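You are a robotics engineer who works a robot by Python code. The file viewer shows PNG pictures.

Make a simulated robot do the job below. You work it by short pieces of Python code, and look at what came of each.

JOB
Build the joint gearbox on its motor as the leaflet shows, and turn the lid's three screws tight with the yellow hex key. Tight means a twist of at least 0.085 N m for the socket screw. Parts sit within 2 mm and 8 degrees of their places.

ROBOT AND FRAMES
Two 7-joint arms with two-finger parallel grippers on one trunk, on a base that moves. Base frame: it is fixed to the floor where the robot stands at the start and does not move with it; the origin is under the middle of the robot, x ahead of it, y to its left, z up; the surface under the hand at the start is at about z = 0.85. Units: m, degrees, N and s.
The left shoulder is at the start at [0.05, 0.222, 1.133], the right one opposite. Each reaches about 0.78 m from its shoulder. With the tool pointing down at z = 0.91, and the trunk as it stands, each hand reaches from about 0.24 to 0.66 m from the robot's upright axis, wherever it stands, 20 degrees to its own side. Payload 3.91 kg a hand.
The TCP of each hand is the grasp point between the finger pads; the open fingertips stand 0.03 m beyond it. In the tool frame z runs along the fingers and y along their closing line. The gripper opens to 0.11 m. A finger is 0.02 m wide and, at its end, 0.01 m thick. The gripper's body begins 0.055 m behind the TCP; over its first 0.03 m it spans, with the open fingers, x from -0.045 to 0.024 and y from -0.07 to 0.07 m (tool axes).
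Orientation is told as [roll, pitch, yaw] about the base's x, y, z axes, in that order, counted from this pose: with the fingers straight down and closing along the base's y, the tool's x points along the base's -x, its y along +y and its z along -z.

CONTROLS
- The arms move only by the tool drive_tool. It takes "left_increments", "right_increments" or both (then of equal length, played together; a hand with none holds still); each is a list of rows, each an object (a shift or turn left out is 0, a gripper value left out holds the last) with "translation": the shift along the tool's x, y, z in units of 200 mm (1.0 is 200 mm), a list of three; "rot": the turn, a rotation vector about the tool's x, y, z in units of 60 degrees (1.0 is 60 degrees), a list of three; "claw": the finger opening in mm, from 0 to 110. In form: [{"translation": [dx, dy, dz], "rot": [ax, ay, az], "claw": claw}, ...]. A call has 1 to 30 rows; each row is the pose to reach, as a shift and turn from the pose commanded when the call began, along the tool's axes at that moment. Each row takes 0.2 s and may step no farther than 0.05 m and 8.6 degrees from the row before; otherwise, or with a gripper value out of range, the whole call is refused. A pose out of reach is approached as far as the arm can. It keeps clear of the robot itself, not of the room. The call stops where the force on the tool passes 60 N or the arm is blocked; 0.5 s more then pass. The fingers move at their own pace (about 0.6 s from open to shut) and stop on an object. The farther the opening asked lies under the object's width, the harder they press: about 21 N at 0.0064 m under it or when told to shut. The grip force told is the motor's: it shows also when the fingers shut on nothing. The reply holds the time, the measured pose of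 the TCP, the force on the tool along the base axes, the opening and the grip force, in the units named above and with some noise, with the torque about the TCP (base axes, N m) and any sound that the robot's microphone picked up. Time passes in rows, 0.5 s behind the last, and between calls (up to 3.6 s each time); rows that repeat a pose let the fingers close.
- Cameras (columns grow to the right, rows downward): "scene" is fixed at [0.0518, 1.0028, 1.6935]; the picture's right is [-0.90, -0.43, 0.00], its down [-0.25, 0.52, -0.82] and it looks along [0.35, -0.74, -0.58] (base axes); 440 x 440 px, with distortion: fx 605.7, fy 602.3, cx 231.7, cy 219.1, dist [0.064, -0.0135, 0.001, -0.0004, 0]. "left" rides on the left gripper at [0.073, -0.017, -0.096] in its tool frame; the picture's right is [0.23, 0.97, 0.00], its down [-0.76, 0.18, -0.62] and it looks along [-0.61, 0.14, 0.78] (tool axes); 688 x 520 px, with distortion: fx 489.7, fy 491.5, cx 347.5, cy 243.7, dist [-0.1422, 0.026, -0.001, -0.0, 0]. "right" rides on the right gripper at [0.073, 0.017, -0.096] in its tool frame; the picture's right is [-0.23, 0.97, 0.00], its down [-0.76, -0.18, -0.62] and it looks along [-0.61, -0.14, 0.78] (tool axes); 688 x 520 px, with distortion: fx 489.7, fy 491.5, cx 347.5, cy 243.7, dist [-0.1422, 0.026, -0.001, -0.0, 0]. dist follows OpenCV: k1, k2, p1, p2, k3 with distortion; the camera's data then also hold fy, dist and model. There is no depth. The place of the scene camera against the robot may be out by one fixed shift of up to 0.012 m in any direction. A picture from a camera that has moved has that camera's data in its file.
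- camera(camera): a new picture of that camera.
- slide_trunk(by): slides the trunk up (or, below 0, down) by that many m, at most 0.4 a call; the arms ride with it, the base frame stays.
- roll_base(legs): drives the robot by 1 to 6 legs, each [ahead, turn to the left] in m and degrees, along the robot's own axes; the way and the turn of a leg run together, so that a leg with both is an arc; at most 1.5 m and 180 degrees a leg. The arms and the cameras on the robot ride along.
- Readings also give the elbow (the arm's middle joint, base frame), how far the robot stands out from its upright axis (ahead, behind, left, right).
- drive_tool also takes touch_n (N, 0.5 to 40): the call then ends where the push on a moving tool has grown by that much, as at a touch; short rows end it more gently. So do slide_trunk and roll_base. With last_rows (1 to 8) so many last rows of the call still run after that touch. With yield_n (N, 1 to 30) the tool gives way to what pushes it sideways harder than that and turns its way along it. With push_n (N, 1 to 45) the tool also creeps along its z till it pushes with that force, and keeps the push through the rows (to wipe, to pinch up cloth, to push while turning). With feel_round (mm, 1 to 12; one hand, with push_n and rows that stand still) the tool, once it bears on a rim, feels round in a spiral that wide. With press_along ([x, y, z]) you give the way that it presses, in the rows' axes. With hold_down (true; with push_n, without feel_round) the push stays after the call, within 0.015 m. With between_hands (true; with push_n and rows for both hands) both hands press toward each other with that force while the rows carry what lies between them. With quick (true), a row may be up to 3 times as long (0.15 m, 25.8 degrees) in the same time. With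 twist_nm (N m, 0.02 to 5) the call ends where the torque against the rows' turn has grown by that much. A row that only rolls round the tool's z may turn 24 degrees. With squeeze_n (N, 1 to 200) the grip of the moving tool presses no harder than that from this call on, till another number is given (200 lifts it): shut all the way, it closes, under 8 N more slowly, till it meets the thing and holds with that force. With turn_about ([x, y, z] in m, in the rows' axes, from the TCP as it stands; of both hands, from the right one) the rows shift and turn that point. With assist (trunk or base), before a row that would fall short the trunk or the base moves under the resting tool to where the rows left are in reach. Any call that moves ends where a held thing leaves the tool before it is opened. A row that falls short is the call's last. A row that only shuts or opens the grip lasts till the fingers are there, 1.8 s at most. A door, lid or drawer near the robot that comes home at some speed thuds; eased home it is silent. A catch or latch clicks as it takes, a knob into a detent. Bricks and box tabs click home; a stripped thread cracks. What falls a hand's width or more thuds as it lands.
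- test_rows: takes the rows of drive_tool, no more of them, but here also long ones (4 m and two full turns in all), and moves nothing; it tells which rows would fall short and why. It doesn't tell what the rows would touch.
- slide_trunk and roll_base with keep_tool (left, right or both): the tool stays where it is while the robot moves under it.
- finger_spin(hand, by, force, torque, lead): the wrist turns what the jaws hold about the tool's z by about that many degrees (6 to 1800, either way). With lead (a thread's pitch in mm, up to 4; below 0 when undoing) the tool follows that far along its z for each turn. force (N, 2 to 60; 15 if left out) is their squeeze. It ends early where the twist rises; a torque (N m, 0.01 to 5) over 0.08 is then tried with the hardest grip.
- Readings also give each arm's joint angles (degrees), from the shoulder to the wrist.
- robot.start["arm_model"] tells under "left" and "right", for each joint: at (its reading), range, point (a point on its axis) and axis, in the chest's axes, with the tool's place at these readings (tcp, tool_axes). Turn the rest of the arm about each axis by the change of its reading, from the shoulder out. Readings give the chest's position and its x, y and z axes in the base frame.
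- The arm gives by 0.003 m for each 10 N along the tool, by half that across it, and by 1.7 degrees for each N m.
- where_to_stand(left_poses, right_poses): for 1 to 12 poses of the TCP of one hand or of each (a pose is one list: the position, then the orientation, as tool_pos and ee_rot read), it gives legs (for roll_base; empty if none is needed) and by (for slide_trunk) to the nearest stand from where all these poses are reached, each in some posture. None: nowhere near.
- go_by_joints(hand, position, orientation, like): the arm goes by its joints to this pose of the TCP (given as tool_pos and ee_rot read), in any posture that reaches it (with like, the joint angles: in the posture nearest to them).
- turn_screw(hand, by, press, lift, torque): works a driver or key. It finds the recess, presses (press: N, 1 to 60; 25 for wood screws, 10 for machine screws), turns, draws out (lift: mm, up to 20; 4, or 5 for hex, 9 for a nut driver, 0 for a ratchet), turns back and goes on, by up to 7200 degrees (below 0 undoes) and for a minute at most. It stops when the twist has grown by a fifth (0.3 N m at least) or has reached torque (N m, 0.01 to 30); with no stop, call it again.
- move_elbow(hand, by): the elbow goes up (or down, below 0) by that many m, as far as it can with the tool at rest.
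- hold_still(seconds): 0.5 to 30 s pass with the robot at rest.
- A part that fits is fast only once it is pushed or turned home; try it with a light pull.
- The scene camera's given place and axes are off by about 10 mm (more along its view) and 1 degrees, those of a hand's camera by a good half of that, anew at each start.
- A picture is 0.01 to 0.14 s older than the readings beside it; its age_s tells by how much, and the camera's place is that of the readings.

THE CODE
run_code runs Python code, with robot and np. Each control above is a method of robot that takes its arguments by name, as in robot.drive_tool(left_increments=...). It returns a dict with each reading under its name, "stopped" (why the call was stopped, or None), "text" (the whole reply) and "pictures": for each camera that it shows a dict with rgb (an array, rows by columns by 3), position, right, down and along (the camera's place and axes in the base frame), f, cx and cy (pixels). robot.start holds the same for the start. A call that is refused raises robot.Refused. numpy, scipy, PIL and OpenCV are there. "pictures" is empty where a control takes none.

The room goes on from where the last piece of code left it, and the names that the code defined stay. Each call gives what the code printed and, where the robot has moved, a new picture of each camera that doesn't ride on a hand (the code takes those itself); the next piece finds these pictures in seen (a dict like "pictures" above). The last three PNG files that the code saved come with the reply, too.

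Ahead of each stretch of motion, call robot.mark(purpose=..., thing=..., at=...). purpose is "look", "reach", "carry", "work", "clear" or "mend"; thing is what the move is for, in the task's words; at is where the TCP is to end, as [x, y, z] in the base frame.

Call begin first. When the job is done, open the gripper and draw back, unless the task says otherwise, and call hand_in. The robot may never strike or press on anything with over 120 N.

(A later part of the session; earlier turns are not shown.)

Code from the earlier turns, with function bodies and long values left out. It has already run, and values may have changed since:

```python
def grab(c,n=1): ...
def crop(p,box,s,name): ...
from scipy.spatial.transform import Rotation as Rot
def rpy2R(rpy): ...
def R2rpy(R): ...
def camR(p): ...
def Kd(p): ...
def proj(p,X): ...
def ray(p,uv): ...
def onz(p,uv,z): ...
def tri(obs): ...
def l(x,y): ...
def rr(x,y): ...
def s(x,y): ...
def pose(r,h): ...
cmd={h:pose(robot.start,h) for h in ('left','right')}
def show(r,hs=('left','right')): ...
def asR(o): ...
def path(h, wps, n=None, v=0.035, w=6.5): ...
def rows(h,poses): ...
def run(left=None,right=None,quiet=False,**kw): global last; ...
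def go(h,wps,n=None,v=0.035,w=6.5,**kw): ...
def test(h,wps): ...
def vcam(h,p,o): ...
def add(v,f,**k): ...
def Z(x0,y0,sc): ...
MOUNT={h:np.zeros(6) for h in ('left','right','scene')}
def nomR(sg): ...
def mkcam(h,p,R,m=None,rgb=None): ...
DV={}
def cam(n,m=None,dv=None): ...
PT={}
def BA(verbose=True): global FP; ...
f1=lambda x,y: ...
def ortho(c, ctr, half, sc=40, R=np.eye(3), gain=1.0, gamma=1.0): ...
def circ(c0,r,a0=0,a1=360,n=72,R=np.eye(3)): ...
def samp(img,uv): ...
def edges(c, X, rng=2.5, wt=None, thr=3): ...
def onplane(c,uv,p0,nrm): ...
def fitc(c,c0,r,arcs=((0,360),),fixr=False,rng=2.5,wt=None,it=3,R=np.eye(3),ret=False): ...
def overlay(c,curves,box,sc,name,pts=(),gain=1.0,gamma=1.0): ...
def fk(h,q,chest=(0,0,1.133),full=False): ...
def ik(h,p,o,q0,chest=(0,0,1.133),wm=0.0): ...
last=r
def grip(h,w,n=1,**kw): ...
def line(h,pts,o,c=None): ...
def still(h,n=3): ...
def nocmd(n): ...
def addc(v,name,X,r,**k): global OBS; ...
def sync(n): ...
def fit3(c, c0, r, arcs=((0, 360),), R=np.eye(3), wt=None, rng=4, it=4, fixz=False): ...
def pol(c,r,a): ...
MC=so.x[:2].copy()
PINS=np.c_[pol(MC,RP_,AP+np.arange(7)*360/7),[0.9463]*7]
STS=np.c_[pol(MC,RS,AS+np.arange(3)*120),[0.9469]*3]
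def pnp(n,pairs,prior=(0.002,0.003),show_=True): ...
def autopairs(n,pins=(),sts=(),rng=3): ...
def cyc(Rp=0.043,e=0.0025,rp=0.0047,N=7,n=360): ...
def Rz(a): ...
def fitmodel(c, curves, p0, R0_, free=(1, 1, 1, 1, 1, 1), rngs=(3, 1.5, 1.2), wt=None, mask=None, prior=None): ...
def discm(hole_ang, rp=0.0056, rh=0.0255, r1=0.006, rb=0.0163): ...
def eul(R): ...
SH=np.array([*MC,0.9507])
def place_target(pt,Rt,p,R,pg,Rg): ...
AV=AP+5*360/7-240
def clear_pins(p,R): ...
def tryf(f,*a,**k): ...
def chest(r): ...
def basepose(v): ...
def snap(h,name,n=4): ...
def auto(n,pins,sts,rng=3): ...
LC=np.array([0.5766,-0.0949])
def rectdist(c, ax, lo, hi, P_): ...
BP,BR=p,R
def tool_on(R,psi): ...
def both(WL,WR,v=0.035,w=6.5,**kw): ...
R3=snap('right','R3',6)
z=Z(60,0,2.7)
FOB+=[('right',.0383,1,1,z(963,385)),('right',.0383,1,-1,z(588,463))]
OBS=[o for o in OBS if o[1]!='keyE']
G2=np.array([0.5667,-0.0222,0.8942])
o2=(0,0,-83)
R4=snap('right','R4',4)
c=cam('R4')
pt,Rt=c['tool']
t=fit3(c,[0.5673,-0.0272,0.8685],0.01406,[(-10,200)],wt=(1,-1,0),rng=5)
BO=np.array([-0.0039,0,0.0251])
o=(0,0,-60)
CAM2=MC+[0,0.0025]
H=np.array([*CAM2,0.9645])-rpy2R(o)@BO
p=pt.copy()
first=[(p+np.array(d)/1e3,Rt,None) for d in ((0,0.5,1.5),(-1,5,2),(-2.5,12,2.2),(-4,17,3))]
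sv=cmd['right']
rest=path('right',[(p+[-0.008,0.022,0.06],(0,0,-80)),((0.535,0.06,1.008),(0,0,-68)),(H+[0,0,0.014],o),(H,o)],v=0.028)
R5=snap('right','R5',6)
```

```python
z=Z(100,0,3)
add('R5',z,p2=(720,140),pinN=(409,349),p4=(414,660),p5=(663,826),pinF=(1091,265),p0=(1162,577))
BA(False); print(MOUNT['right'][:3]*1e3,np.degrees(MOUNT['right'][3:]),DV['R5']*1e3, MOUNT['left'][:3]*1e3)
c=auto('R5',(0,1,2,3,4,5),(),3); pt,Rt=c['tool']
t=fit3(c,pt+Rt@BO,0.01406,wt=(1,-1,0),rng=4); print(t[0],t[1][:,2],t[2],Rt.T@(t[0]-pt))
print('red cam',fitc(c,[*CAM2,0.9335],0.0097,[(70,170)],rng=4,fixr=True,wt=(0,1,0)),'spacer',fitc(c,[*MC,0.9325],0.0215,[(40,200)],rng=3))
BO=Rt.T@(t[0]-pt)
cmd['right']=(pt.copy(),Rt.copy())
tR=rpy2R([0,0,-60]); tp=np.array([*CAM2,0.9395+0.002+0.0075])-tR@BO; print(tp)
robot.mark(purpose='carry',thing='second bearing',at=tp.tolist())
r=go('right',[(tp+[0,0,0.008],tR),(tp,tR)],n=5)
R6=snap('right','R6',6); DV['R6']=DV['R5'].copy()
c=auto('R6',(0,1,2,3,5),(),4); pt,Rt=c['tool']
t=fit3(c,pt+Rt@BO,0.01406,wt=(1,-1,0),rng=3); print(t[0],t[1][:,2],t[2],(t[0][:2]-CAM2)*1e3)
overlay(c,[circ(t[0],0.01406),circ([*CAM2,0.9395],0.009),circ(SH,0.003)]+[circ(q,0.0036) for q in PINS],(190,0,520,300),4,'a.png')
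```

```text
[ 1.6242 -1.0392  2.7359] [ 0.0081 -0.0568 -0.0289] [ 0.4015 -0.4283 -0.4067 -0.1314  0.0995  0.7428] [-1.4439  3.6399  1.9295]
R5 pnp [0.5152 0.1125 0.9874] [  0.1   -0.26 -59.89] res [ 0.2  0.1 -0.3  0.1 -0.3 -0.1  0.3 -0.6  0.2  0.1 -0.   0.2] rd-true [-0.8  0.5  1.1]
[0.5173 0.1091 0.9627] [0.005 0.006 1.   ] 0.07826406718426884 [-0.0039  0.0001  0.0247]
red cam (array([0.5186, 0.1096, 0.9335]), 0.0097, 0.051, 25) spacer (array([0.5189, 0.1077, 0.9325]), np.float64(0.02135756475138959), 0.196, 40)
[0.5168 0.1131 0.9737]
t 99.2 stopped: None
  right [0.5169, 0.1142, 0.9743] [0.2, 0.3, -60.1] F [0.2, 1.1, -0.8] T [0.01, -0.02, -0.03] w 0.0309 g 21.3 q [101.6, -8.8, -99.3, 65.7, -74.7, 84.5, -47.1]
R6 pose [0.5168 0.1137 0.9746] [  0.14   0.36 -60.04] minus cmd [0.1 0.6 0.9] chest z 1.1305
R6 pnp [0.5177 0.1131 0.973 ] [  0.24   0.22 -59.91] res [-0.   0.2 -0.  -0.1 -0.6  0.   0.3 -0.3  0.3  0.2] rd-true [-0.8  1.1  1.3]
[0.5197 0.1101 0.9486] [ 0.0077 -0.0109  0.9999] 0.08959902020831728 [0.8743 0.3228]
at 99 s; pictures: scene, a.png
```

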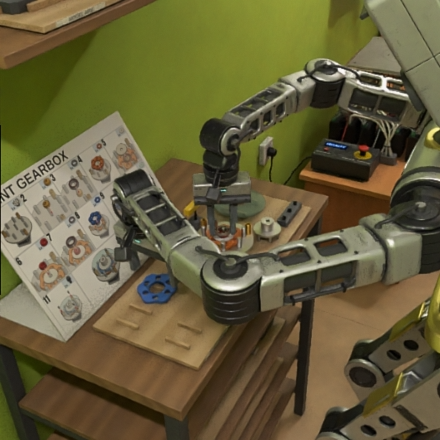

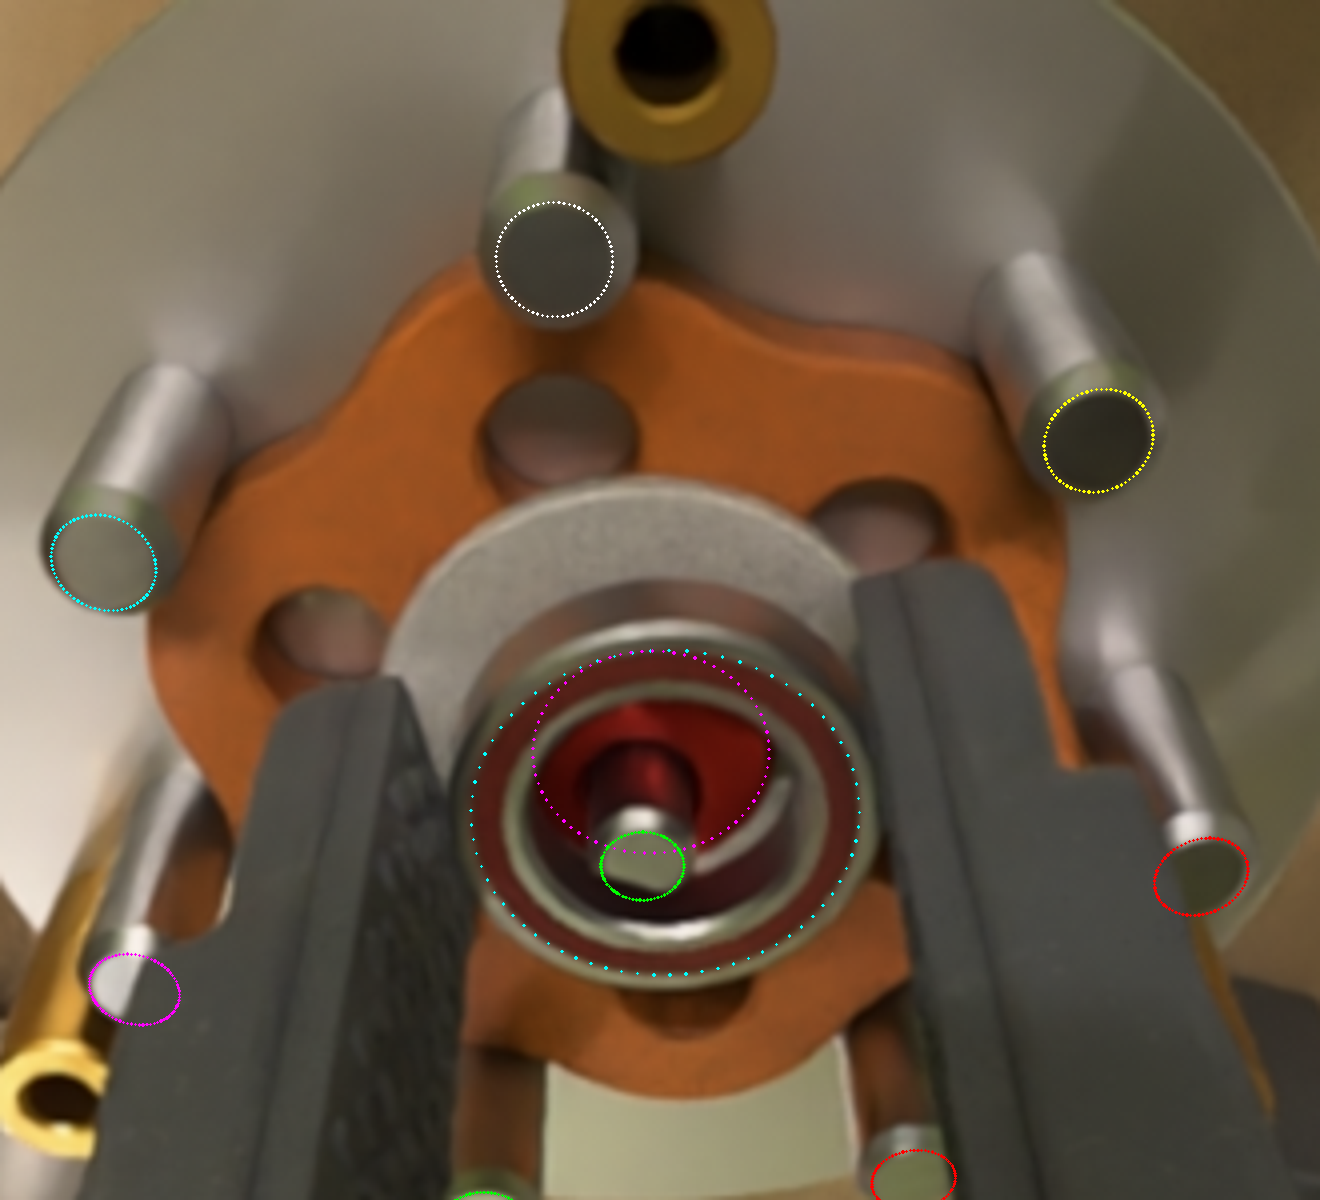

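```python
CAM2=np.array([0.5187,0.1097])
cmd['right']=(pt.copy(),Rt.copy())
T=pt.copy(); T[:2]+=CAM2-t[0][:2]
robot.mark(purpose='carry',thing='second bearing',at=[T[0],T[1],0.965])
r=run(right=line('right',[(T[0],T[1],z) for z in (0.9725,0.971,0.9695,0.968,0.9665,0.9655)],Rt),touch_n=3)
R7=snap('right','R7',4); DV['R7']=DV['R6'].copy()
c=auto('R7',(1,2,3,5),(1,),4); pt,Rt=c['tool']
t=fit3(c,pt+Rt@BO,0.01406,wt=(1,-1,0),rng=3); print(t[0],t[1][:,2],t[2],(t[0][:2]-CAM2)*1e3)
crop(R7,(190,0,520,300),3.5,'a.png')
```

```text
t 100.7 stopped: None
  right [0.5154, 0.1133, 0.9677] [0.0, 0.3, -60.0] F [-0.7, 0.0, -0.1] T [-0.01, -0.04, -0.01] w 0.0309 g 20.9 q [101.0, -8.7, -99.8, 65.9, -75.2, 83.9, -47.0]
R7 pose [0.5165 0.114  0.9675] [  0.02   0.39 -60.02] minus cmd [-0.2  1.4  2. ] chest z 1.1304
R7 pnp [0.5175 0.1129 0.9664] [  0.12   0.26 -59.91] res [-0.   0.2 -0.3 -0.1  0.2 -0.5  0.3  0.3 -0.1  0. ] rd-true [-2.1  0.4  1.3]
[0.5194 0.11   0.9422] [ 0.0081 -0.0117  0.9999] 0.08444997814294891 [0.7215 0.3124]
at 101 s; pictures: scene, a.png
```

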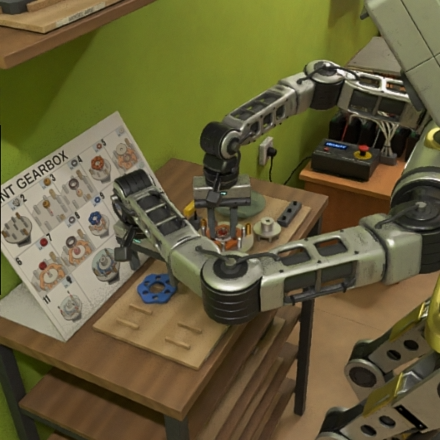

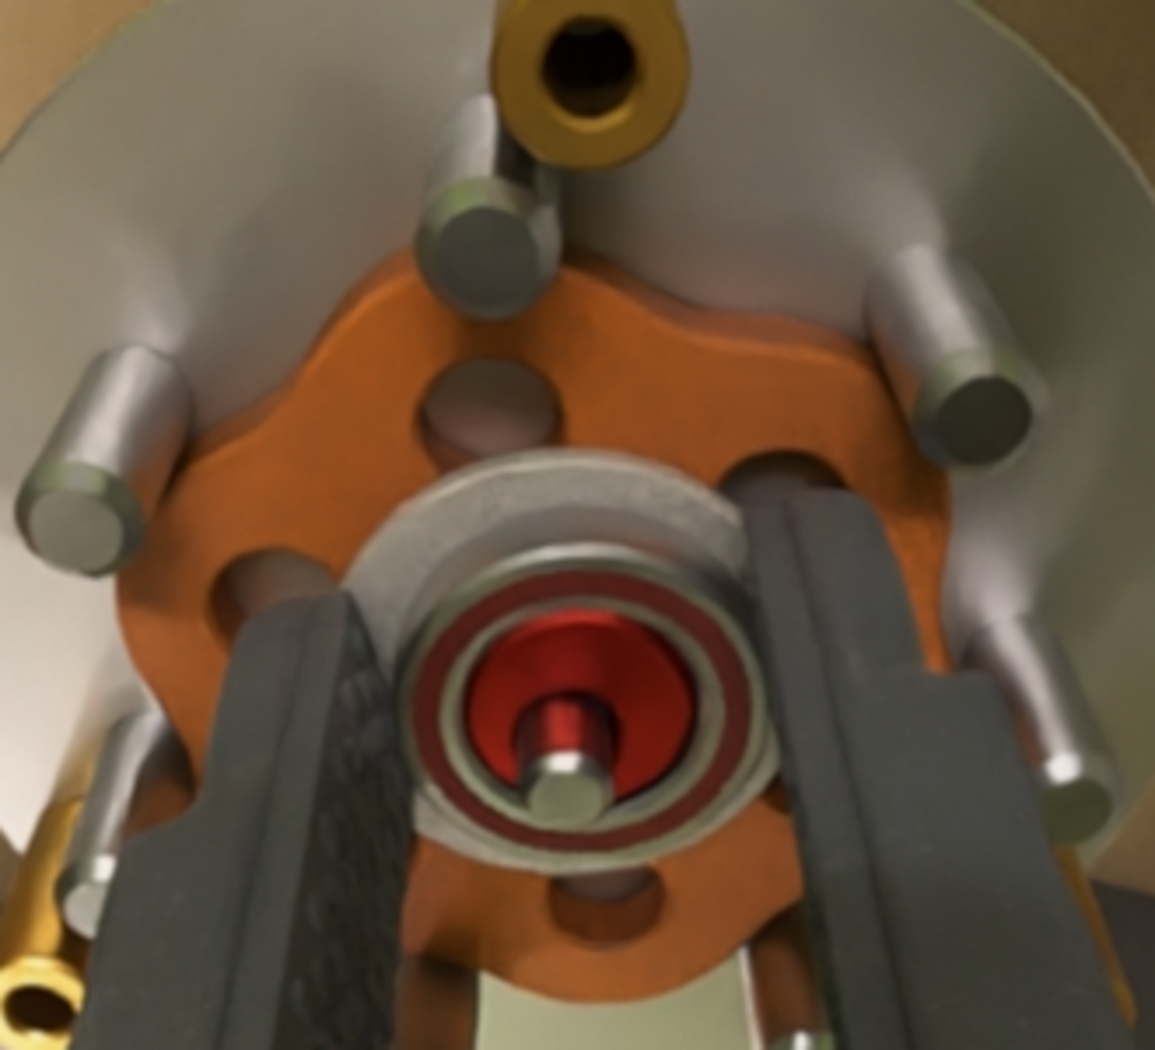

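```python
c3=cam('R3'); zb=Z(60,60,6); HC=PT['hubH'].copy(); print(HC)
for v,arcs in (('R0',[(0,360)]),('R3',[(-50,100)])):
    for zz in (0.882,0.885,0.888): print(v,zz,tryf(fitc,cam(v),[*HC[:2],zz],0.032,arcs if v=='R3' else [(-100,60)],rng=5))
print('boss',fitc(cam('R0'),HC,0.0135,[(-100,80)],rng=3),fitc(cam('R0'),HC,0.0045,rng=3))
for uv in ((203,116),(552,385)):
    X=onz(c3,zb(*uv),0.862); d=X[:2]-HC[:2]; print(X,np.linalg.norm(d),np.degrees(np.arctan2(d[1],d[0])))
S2=grab('scene',6); crop(S2,(240,200,310,260),14,'a.png')
```

```text
[ 0.4698 -0.0161  0.9047]
R0 0.882 (array([ 0.4712, -0.0163,  0.882 ]), np.float64(0.03128739760769825), 0.312, 38)
R0 0.885 (array([ 0.47  , -0.0165,  0.885 ]), np.float64(0.031036996527987318), 0.308, 38)
R0 0.888 (array([ 0.4688, -0.0167,  0.888 ]), np.float64(0.03082804480753031), 0.314, 38)
R3 0.882 (array([ 0.4687, -0.0165,  0.882 ]), np.float64(0.031579926992350335), 0.146, 37)
R3 0.885 (array([ 0.4709, -0.015 ,  0.885 ]), np.float64(0.030936352675938802), 0.144, 37)
R3 0.888 (array([ 0.4738, -0.0138,  0.888 ]), np.float64(0.029719978065684393), 0.156, 29)
boss (array([ 0.4692, -0.0168,  0.9047]), np.float64(0.014794752511012046), 0.226, 45) (array([ 0.4702, -0.0162,  0.9047]), np.float64(0.004336135446701818), 0.177, 90)
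[0.4799 0.008  0.862 ] 0.02613961811592232 67.4052275914838
[ 0.4954 -0.0121  0.862 ] 0.02583866306829799 8.969624467683612
at 101 s; pictures: a.png
```

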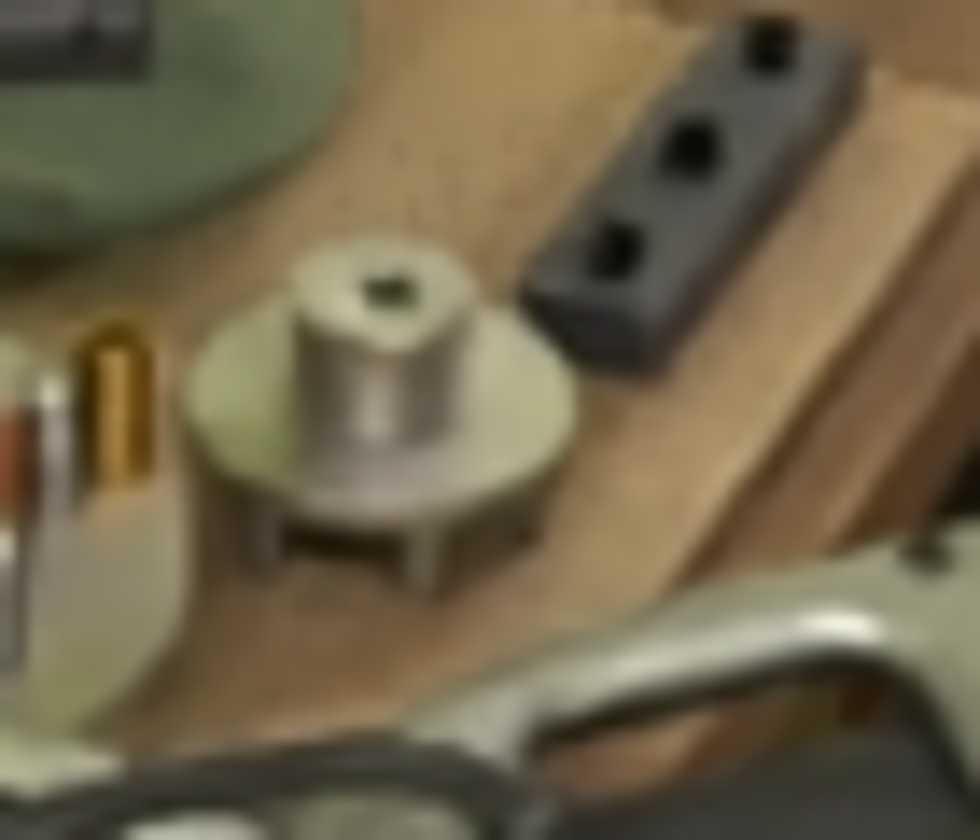

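```python
cmd['right']=(pt.copy(),Rt.copy())
robot.mark(purpose='clear',thing='second bearing',at=(pt+[0,0,0.035]).tolist())
g=pt+[0,0,-0.0012]
r=run(right=[(g,Rt,None),(g,Rt,38)])
R8=snap('right','R8',4); DV['R8']=DV['R7'].copy()
c=auto('R8',(1,2,3,5),(1,),4); pt,Rt=c['tool']; cmd['right']=(pt.copy(),Rt.copy())
t=fit3(c,[*CAM2,0.9405],0.01406,[(-60,240)],wt=(1,-1,0),rng=3); print('bearing 2',t[0],t[1][:,2],t[2])
CAM2b=t[0][:2].copy()
L30=snap('left','L30',4); c=cam('L30'); pl,Rl=c['tool']
p,R,e,n=fitmodel(c,discm(0,0.0057),BP,BR,rngs=(6,2,1.2)); print('blue',p,eul(R),e,n)
BP,BR=p,R; cmd['left']=(pl.copy(),Rl.copy())
RgB=tool_on(BR,-90); GB=BP-RgB@[0,0,0.0262]
GH=np.array([0.4699,-0.0163,0.9205])
robot.mark(purpose='reach',thing='blue disc',at=GB.tolist())
r=both([(GB-RgB@[0,0,0.015],RgB,84),(GB,RgB,82)],[(pt+[0,0,0.033],(0,0,-60),38),((0.485,0.025,1.0),(0,0,-54),40),(GH+[0,0,0.055],(0,0,-50),42),(GH+[0,0,0.035],(0,0,-50),42)],v=0.03)
L31=snap('left','L31'); c=cam('L31'); pt,Rt=c['tool']
p,R,e,n=fitmodel(c,discm(0,0.0057),BP,BR,rngs=(7,2,1.2)); print(p,eul(R),e,n,'in tool',Rt.T@(p-pt),eul(Rt.T@R@rpy2R([0,0,-90])))
overlay(c,[p+C@R.T for C in discm(0,0.0057)],(130,0,540,310),3.2,'a.png')
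R9=snap('right','R9',6); crop(R9,(150,0,560,300),3.3,'b.png')
```

```text
t 101.3 stopped: None
  right [0.515, 0.1127, 0.9651] [0.1, 0.3, -60.0] F [-0.4, -0.2, -0.6] T [-0.01, 0.02, 0.01] w 0.0383 g 0.1 q [100.9, -8.6, -99.9, 66.3, -75.3, 83.7, -46.7]
R8 pose [0.5153 0.1127 0.9653] [  0.11   0.28 -59.99] minus cmd [-2.2 -0.3  0.1] chest z 1.1304
R8 pnp [0.5166 0.1124 0.9648] [  0.23   0.19 -59.9 ] res [ 0.1  0.1 -0.3  0.1  0.2 -0.6  0.2  0.2 -0.1  0. ] rd-true [-1.6  0.3  0.3]
bearing 2 [0.5192 0.1097 0.9414] [0.0011 0.0016 1.    ] 0.07862534447488229
L30 pose [0.5952 0.2597 0.9402] [  0.69  -8.41 -95.54] minus cmd [-1.9 -0.6  1.2] chest z 1.1304
blue [0.5981 0.2507 0.8741] [-8.66 -0.58 -5.71] 0.21 545
t 103.8 stopped: None
  left [0.5979, 0.2568, 0.9005] [0.4, -9.1, -96.0] F [0.6, -0.6, -0.6] T [0.0, 0.02, 0.0] w 0.0823 g 0.1 q [79.7, 45.9, -82.0, 78.5, 90.9, -84.8, -64.3]
  right [0.4675, -0.0176, 0.9588] [-0.2, 0.1, -50.4] F [0.5, 0.0, -0.3] T [0.03, -0.01, 0.0] w 0.0423 g 0.1 q [102.7, 18.4, -100.9, 102.6, -79.4, 80.9, -47.4]
L31 pose [0.5983 0.2564 0.8997] [  0.41  -9.08 -96.02] minus cmd [ 0.   1.7 -0.3] chest z 1.1313
[0.5972 0.2512 0.8742] [-8.8  -0.37 -5.87] 0.28 552 in tool [-0.0011 -0.0008  0.0261] [ 0.02  0.29 -0.08]
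R9 pose [ 0.4685 -0.0178  0.9588] [ -0.19   0.1  -50.3 ] minus cmd [-1.4 -1.5  3.3] chest z 1.1313
at 104 s; pictures: scene, a.png, b.png
```

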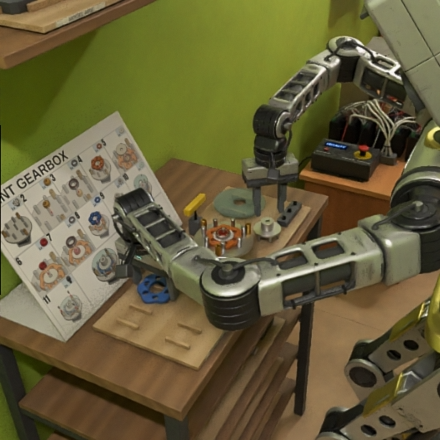

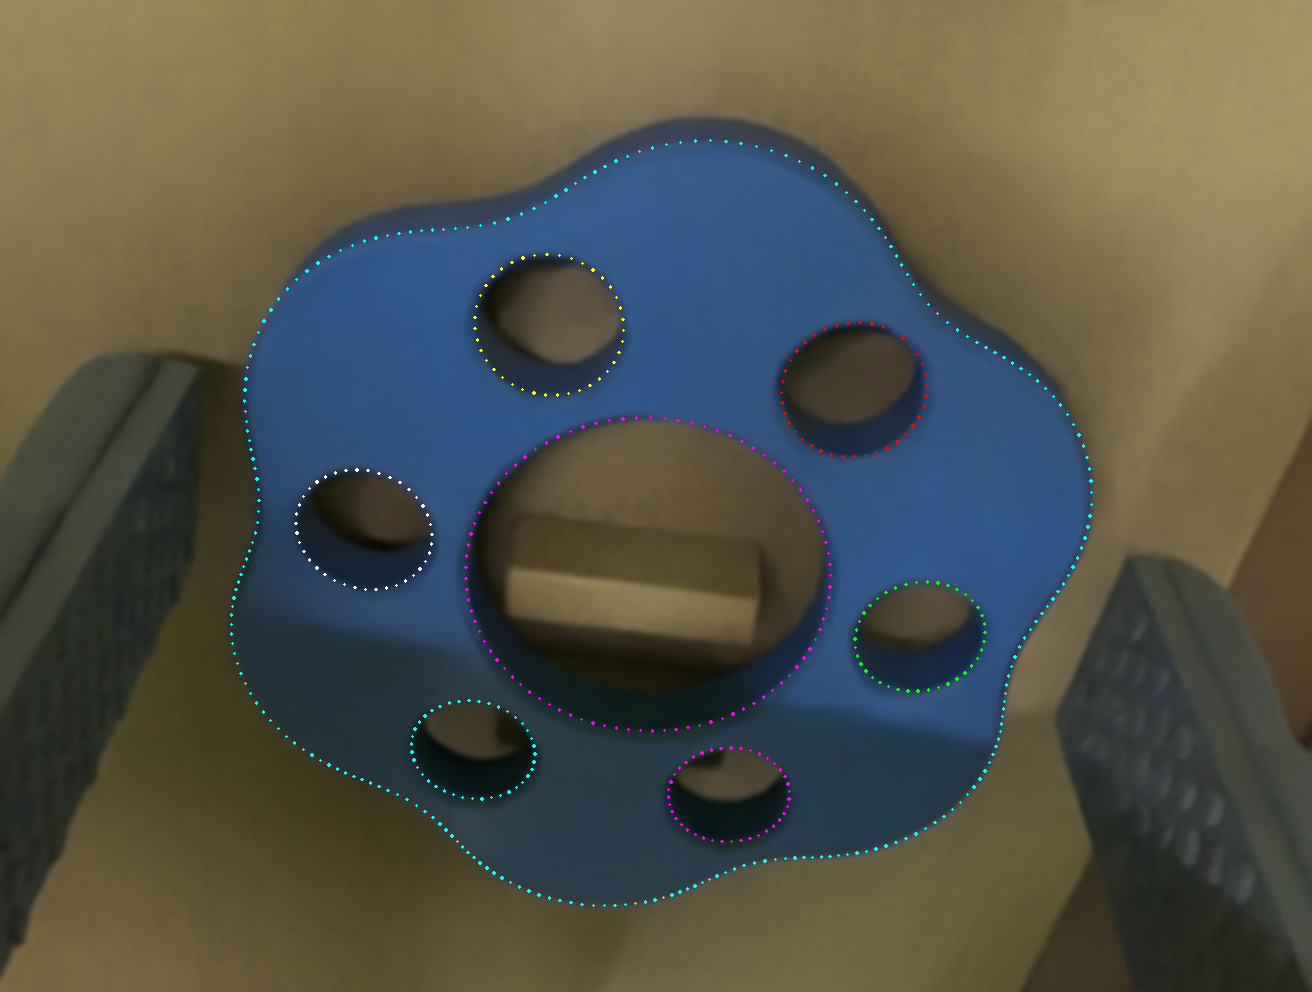

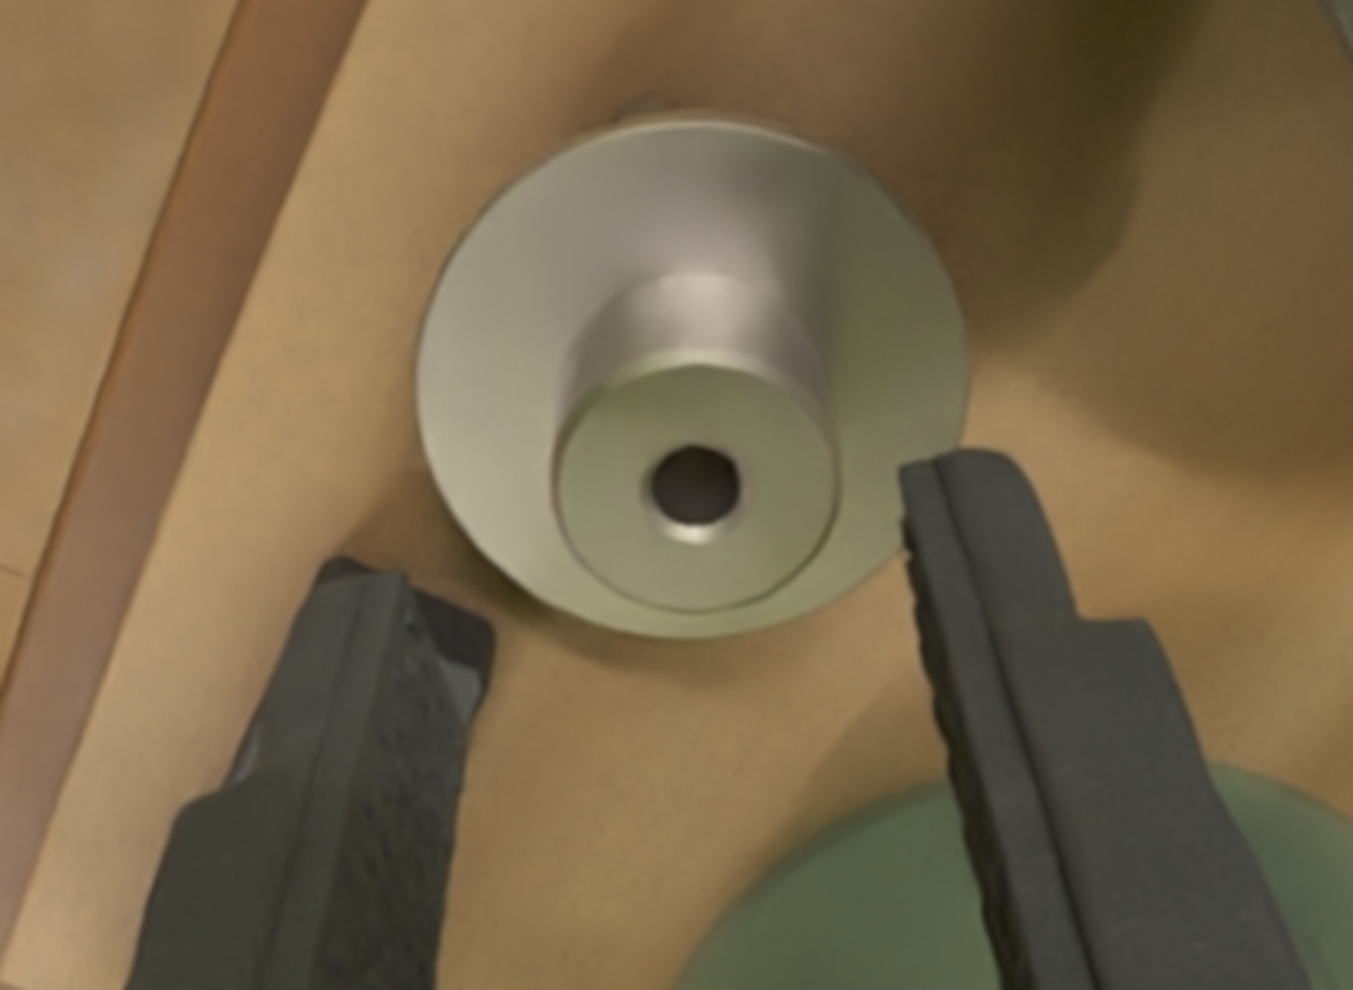

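```python
cmd['left']=(pt.copy(),Rt.copy()); gl=pt+Rt@[-0.0009,-0.0007,0]; Rl=Rt.copy()
c=cam('R9'); pr,Rr=c['tool']; cmd['right']=(pr.copy(),Rr.copy())
t=fitc(c,[0.47,-0.0163,0.9047],0.0138,rng=4); t2=fitc(c,[0.47,-0.0163,0.8835],0.031,[(-140,40)],rng=4); print(t,t2)
GH=np.array([(t[0][0]+t2[0][0])/2,(t[0][1]+t2[0][1])/2,0.9205])
robot.mark(purpose='reach',thing='output hub',at=GH.tolist())
pr_=path('right',[(GH+[0,0,0.015],(0,0,-50),42),(GH,(0,0,-50),40)],5)
r=run(left=[(gl,Rl,c_) for c_ in (80,78,0,0,0)],right=pr_)
R10=snap('right','R10',6); crop(R10,(200,30,520,280),4.2,'b.png')
L32=snap('left','L32'); c=cam('L32'); pt,Rt=c['tool']
p,R,e,n=fitmodel(c,discm(0,0.0057),BP,BR,rngs=(5,2,1.2)); print(p,eul(R),e,n,'in tool',Rt.T@(p-pt),eul(Rt.T@R@rpy2R([0,0,-90])))
BLO=(Rt.T@(p-pt),Rt.T@R)
```

```text
(array([ 0.4705, -0.0171,  0.9047]), np.float64(0.01459288296443953), 0.222, 76) (array([ 0.4711, -0.0173,  0.8835]), np.float64(0.03109832822640201), 0.2, 42)
t 105.3 stopped: None
  left [0.5983, 0.2551, 0.9005] [0.5, -9.1, -96.0] F [0.5, 0.0, 0.3] T [-0.01, 0.01, -0.01] w 0.0728 g 21.0 q [79.7, 46.0, -82.0, 78.9, 90.8, -84.8, -64.1]
  right [0.4723, -0.0162, 0.9193] [0.0, 0.0, -49.8] F [0.4, 0.0, -0.1] T [0.01, 0.0, 0.04] w 0.0399 g 0.1 q [98.7, 17.4, -103.9, 101.6, -84.0, 77.4, -47.5]
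R10 pose [ 0.4725 -0.0151  0.9193] [  0.06   0.02 -49.87] minus cmd [ 1.7  2.1 -1.2] chest z 1.1312
L32 pose [0.5979 0.2554 0.8996] [  0.49  -9.06 -96.08] minus cmd [ 0.4 -0.1 -0.2] chest z 1.1312
[0.5976 0.2508 0.8743] [-8.8  -0.24 -6.01] 0.23 541 in tool [-0.0006 -0.      0.0257] [ 0.25  0.25 -0.03]
at 105 s; pictures: scene, b.png
```

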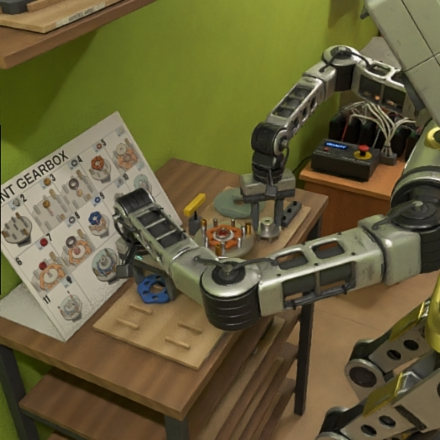

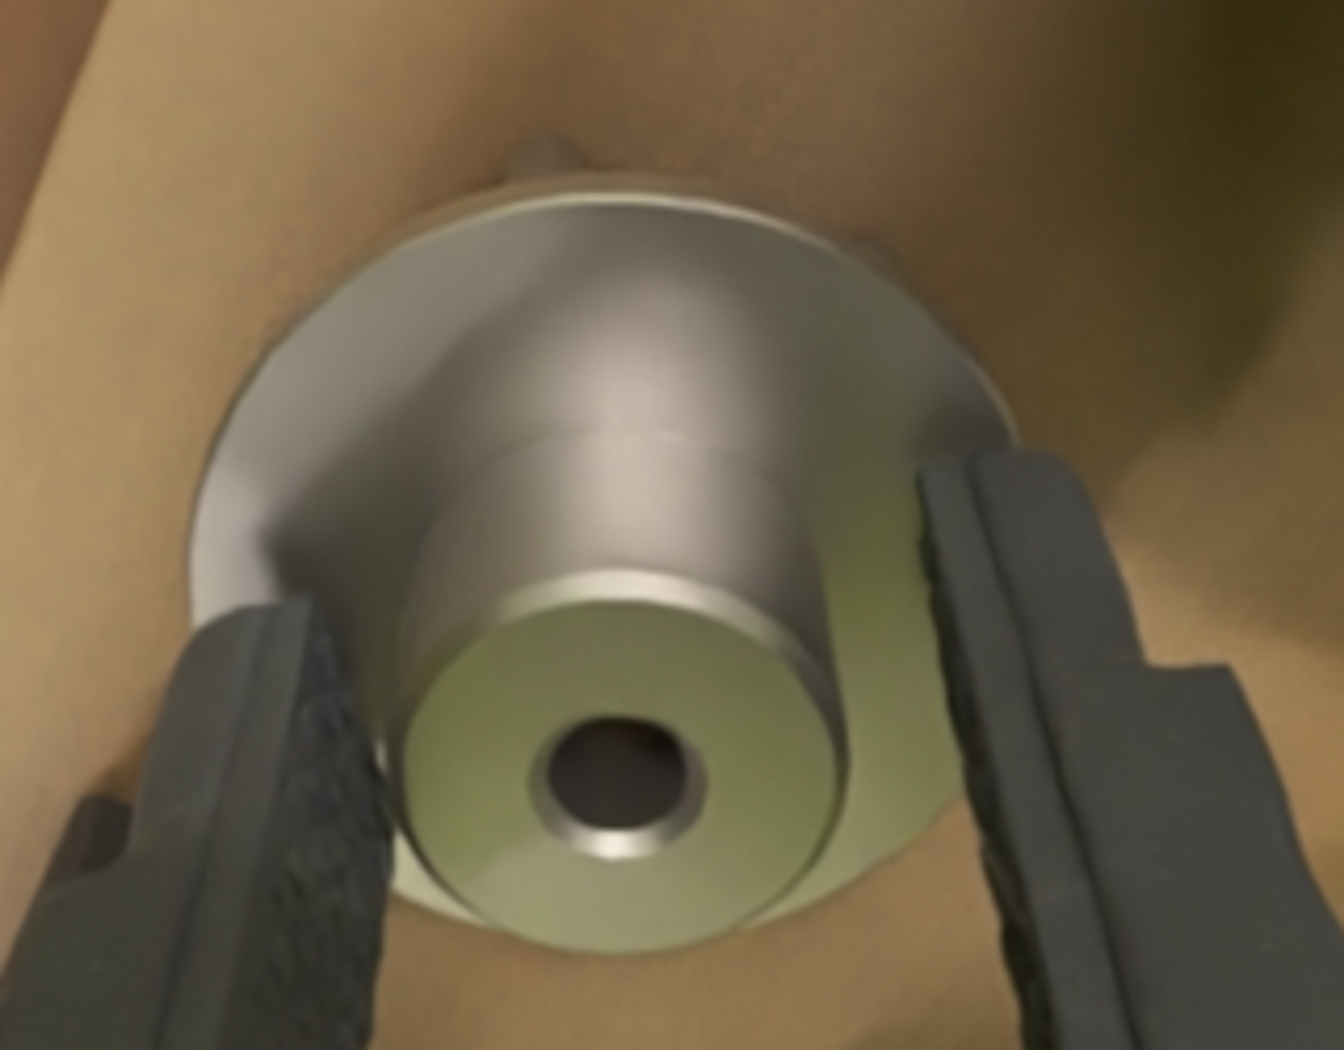

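```python
cmd['left']=(pt.copy(),Rt.copy())
c=cam('R10'); pr,Rr=c['tool']; cmd['right']=(pr.copy(),Rr.copy())
t=fitc(c,[0.4705,-0.0171,0.9047],0.0135,[(60,170)],rng=4); t3=fitc(c,[0.4705,-0.0171,0.9047],0.0136,rng=3); print(t,t3,Rr.T@(t3[0]-pr))
d=Rr.T@(t3[0]-pr); g=pr+Rr@[d[0],d[1],0]
r=run(right=[(g,Rr,38),(g,Rr,38),(g,Rr,0)])
R11=snap('right','R11',6)
def tool_for(pg,Rg,O): Rn=Rg@O[1].T; return np.array(pg)-Rn@O[0],Rn
AVB=AV-30   # blue valley direction
tp,tR=tool_for([*CAM2b,0.9463+0.005+0.0075],Rz(AVB),BLO); print(tp,R2rpy(tR))
robot.mark(purpose='carry',thing='blue disc',at=tp.tolist())
WAIT=np.array([0.465,-0.065,0.985])
r=both([(pt+[0,0.002,0.06],tool_on(Rot.from_euler('x',-4,degrees=True).as_matrix(),-95)),((0.555,0.175,1.008),tR),(tp+[0,0,0.014],tR),(tp,tR)],
       [(g+[0,0,0.04],(0,0,-50)),(WAIT,(0,0,-50))],v=0.028)
L33=snap('left','L33',6); crop(L33,(100,0,600,330),3,'a.png')
```

```text
(array([ 0.4713, -0.0165,  0.9047]), np.float64(0.013911786821573163), 0.051, 27) (array([ 0.4713, -0.0165,  0.9047]), np.float64(0.013891889149241724), 0.136, 79) [-0.0003 -0.0018  0.0146]
t 106.3 stopped: None
  right [0.4714, -0.0164, 0.9194] [0.0, 0.0, -49.8] F [0.4, -0.8, -0.4] T [0.0, -0.02, 0.0] w 0.0294 g 21.0 q [98.7, 17.6, -103.9, 101.9, -84.0, 77.4, -47.3]
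R11 pose [ 0.4713 -0.0155  0.9189] [  0.04   0.03 -49.83] minus cmd [ 0.   1.1 -0.4] chest z 1.1313
[0.5192 0.1104 0.9845] [  0.2473  -0.2547 -91.429 ]
t 109.2 stopped: None
  left [0.519, 0.1084, 0.9832] [0.3, -0.3, -91.5] F [-0.3, -0.5, -0.9] T [0.0, 0.02, 0.01] w 0.0728 g 21.0 q [87.2, 32.3, -80.8, 100.0, 88.8, -97.6, -24.1]
  right [0.4637, -0.0647, 0.9835] [0.0, 0.0, -49.8] F [0.4, 1.0, -1.1] T [-0.02, 0.03, -0.03] w 0.0294 g 20.9 q [104.1, 27.8, -99.8, 109.3, -79.2, 82.9, -50.2]
L33 pose [0.5192 0.1085 0.9803] [  0.3   -0.3  -91.51] minus cmd [-0.  -1.9 -4.2] chest z 1.1366
at 109 s; pictures: scene, a.png
```

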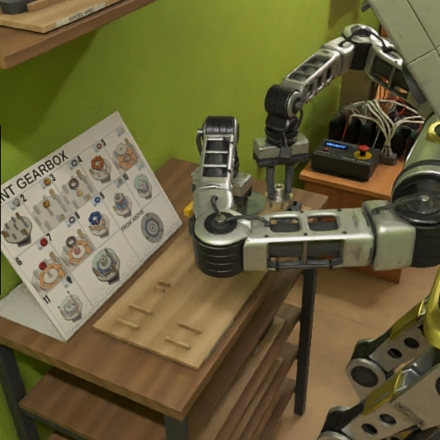

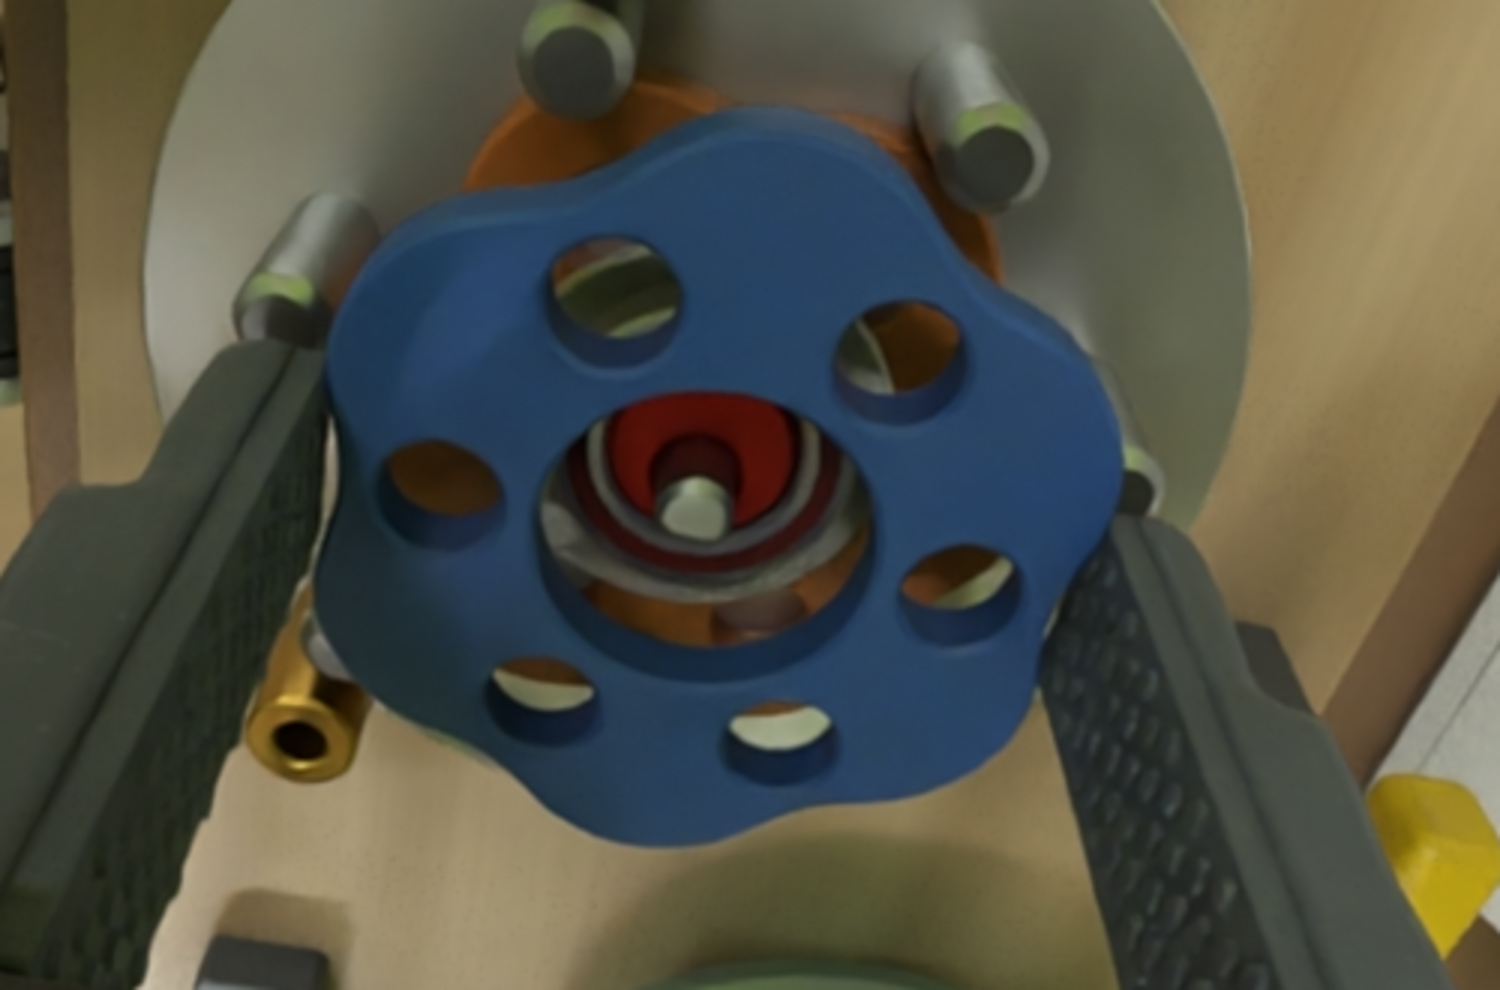

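```python
print(last['chest position'],last['trunk travel left (down, up)'])
z=Z(100,0,3)
c=pnp('L33',[(PINS[2],z(574,62)),(PINS[1],z(997,163)),(STS[2],z(302,740)),(SH,z(693,515))],prior=(0.003,0.002))
c=pnp('L33',autopairs('L33',(1,2),(2,),2)+[(SH,z(693,515))],prior=(0.003,0.002)); pt,Rt=c['tool']
p,R,e,n=fitmodel(c,discm(0,0.0057),pt+Rt@BLO[0],Rt@BLO[1],rngs=(3,1.5,1.2)); print(p,eul(R),e,n,'in tool',Rt.T@(p-pt))
print('bearing',fitc(c,[*CAM2b,0.9412],0.0141,[(180,350)],wt=(1,-1,0),fixr=True),'plate',fitc(c,[*MC,0.9222],0.0625,[(-5,65),(115,170)],rng=3))
print(clear_pins(p,R),clear_pins(np.array([0.519,0.1098,0]),Rz(AVB)))
overlay(c,[p+C@R.T for C in discm(0,0.0057)[:2]]+[circ([*CAM2b,0.9412],0.0141),circ(SH,0.003)]+[circ(q,0.0036) for q in PINS],(130,0,540,310),3.2,'a.png')
```

```text
[0.0779, -0.0001, 1.1421] [-0.373, 0.109]
L33 pnp [0.5199 0.1079 0.9813] [  0.28  -0.32 -91.44] res [ 0.1  0.1 -0.4 -1.  -0.1 -0.1  0.8  0.7] rd-true [-0.9  0.5  1.9]
L33 pnp [0.5199 0.1084 0.9816] [  0.31  -0.31 -91.37] res [-0.4 -0.1 -0.1 -0.3  0.2 -0.   0.3  1.7] rd-true [-0.9 -0.   1.6]
[0.52   0.1077 0.9559] [ 0.09 -0.23 -1.21] 0.21 507 in tool [-0.0006 -0.0001  0.0257]
bearing (array([0.5193, 0.1093, 0.9412]), 0.0141, 0.127, 41) plate (array([0.5186, 0.1072, 0.9222]), np.float64(0.06268208212226715), 0.128, 19)
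[-0.8  1.4  2.9  1.5 -0.2 -1.4 -1.7] [0.5 0.6 0.7 0.8 0.7 0.6 0.5]
at 109 s; pictures: a.png
```

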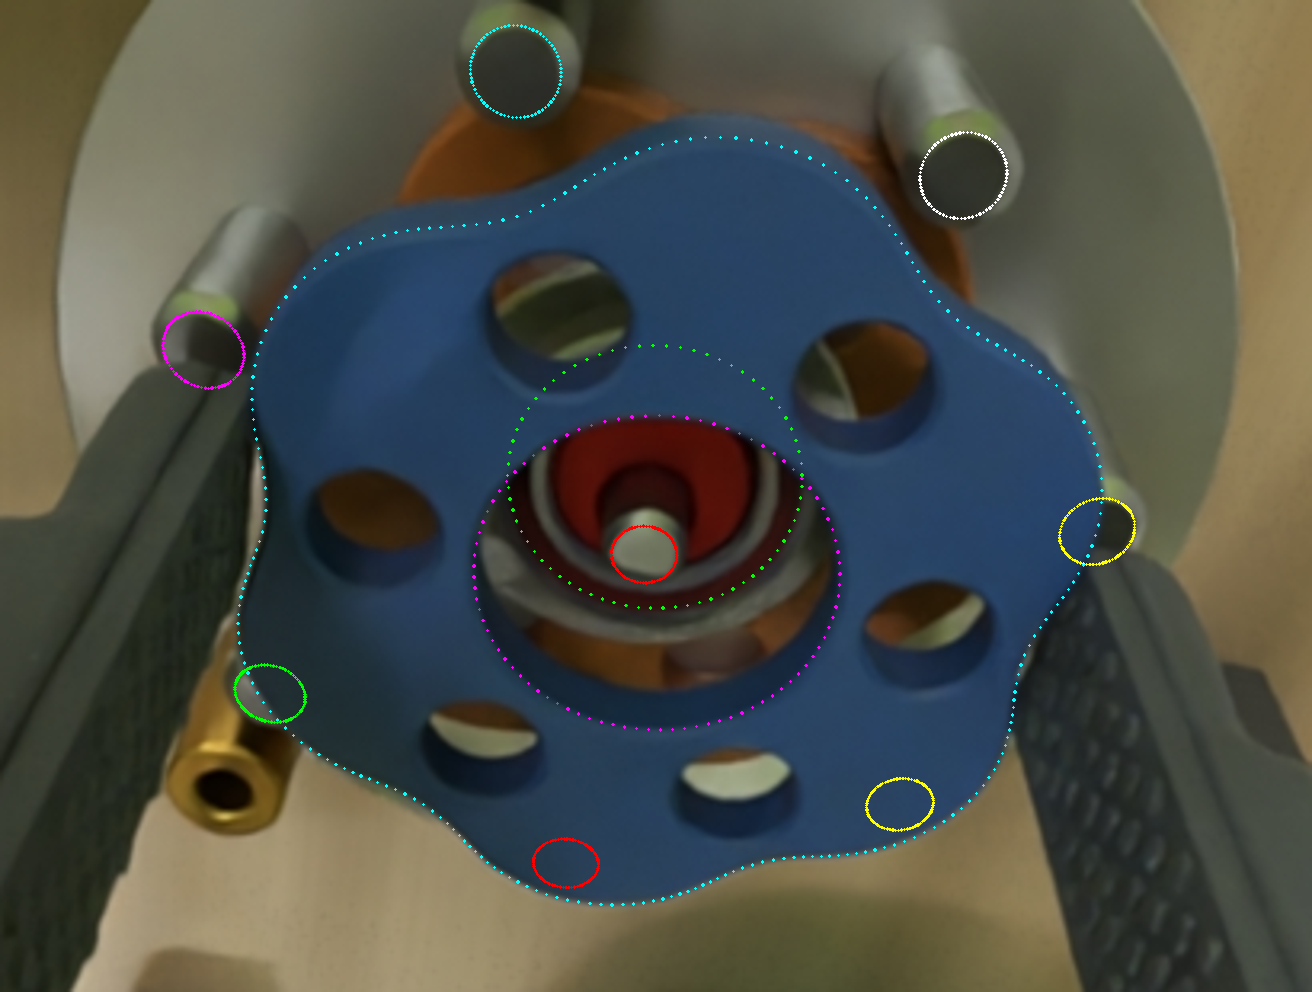

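```python
cmd['left']=(pt.copy(),Rt.copy())
tp,tR=tool_for([0.519,0.1098,0.9545],Rz(AVB),BLO)
r=go('left',[(tp,tR)],n=3)
def blue_state(n,prev):
    v=snap('left',n,6); c0=cam(prev); 
    DV[n]=np.r_[cmd['left'][0]-v['bp'][0],0,0,0] if not last['stopped'] else DV[prev].copy()
    for k in range(3): c=pnp(n,autopairs(n,(1,2),(2,),5 if k==0 else 2),prior=(0.004,0.0015),show_=k==2)
    pt,Rt=c['tool']
    p,R,e,m=fitmodel(c,discm(0,0.0057),pt+Rt@BLO[0],Rt@BLO[1],rngs=(3,1.5,1.2)); print(p,eul(R),e,m,'in tool',Rt.T@(p-pt))
    print('bearing',tryf(fitc,c,[*CAM2b,0.9412],0.0141,[(180,350)],wt=(1,-1,0),fixr=True),clear_pins(p,R))
    overlay(c,[p+C@R.T for C in discm(0,0.0057)[:2]]+[circ([*CAM2b,0.9412],0.0141),circ(SH,0.003)]+[circ(q,0.0036) for q in PINS],(130,0,540,310),3.2,'a.png')
    return pt,Rt,p,R
pt,Rt,p,R=blue_state('L34','L33')
```

```text
t 110.0 stopped: None
  left [0.518, 0.111, 0.9815] [0.3, -0.3, -91.6] F [0.4, -0.2, 0.4] T [0.0, -0.02, -0.01] w 0.0728 g 21.5 q [87.1, 32.8, -80.7, 100.4, 88.8, -97.6, -24.2]
L34 pose [0.518  0.1107 0.9807] [  0.29  -0.29 -91.56] minus cmd [-0.9  0.2  0.5] chest z 1.142
L34 pnp [0.519  0.1109 0.9803] [  0.28  -0.31 -91.43] res [-0.1 -0.1 -0.1 -0.1  0.4  0.3] rd-true [-1.   0.1  1.2]
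[0.519  0.1101 0.9546] [ 0.04 -0.17 -1.27] 0.21 518 in tool [-0.0006 -0.0001  0.0257]
bearing (array([0.5192, 0.1094, 0.9412]), 0.0141, 0.149, 42) [0.6 0.3 0.5 0.8 1.  0.9 0.8]
at 110 s; pictures: scene, a.png
```

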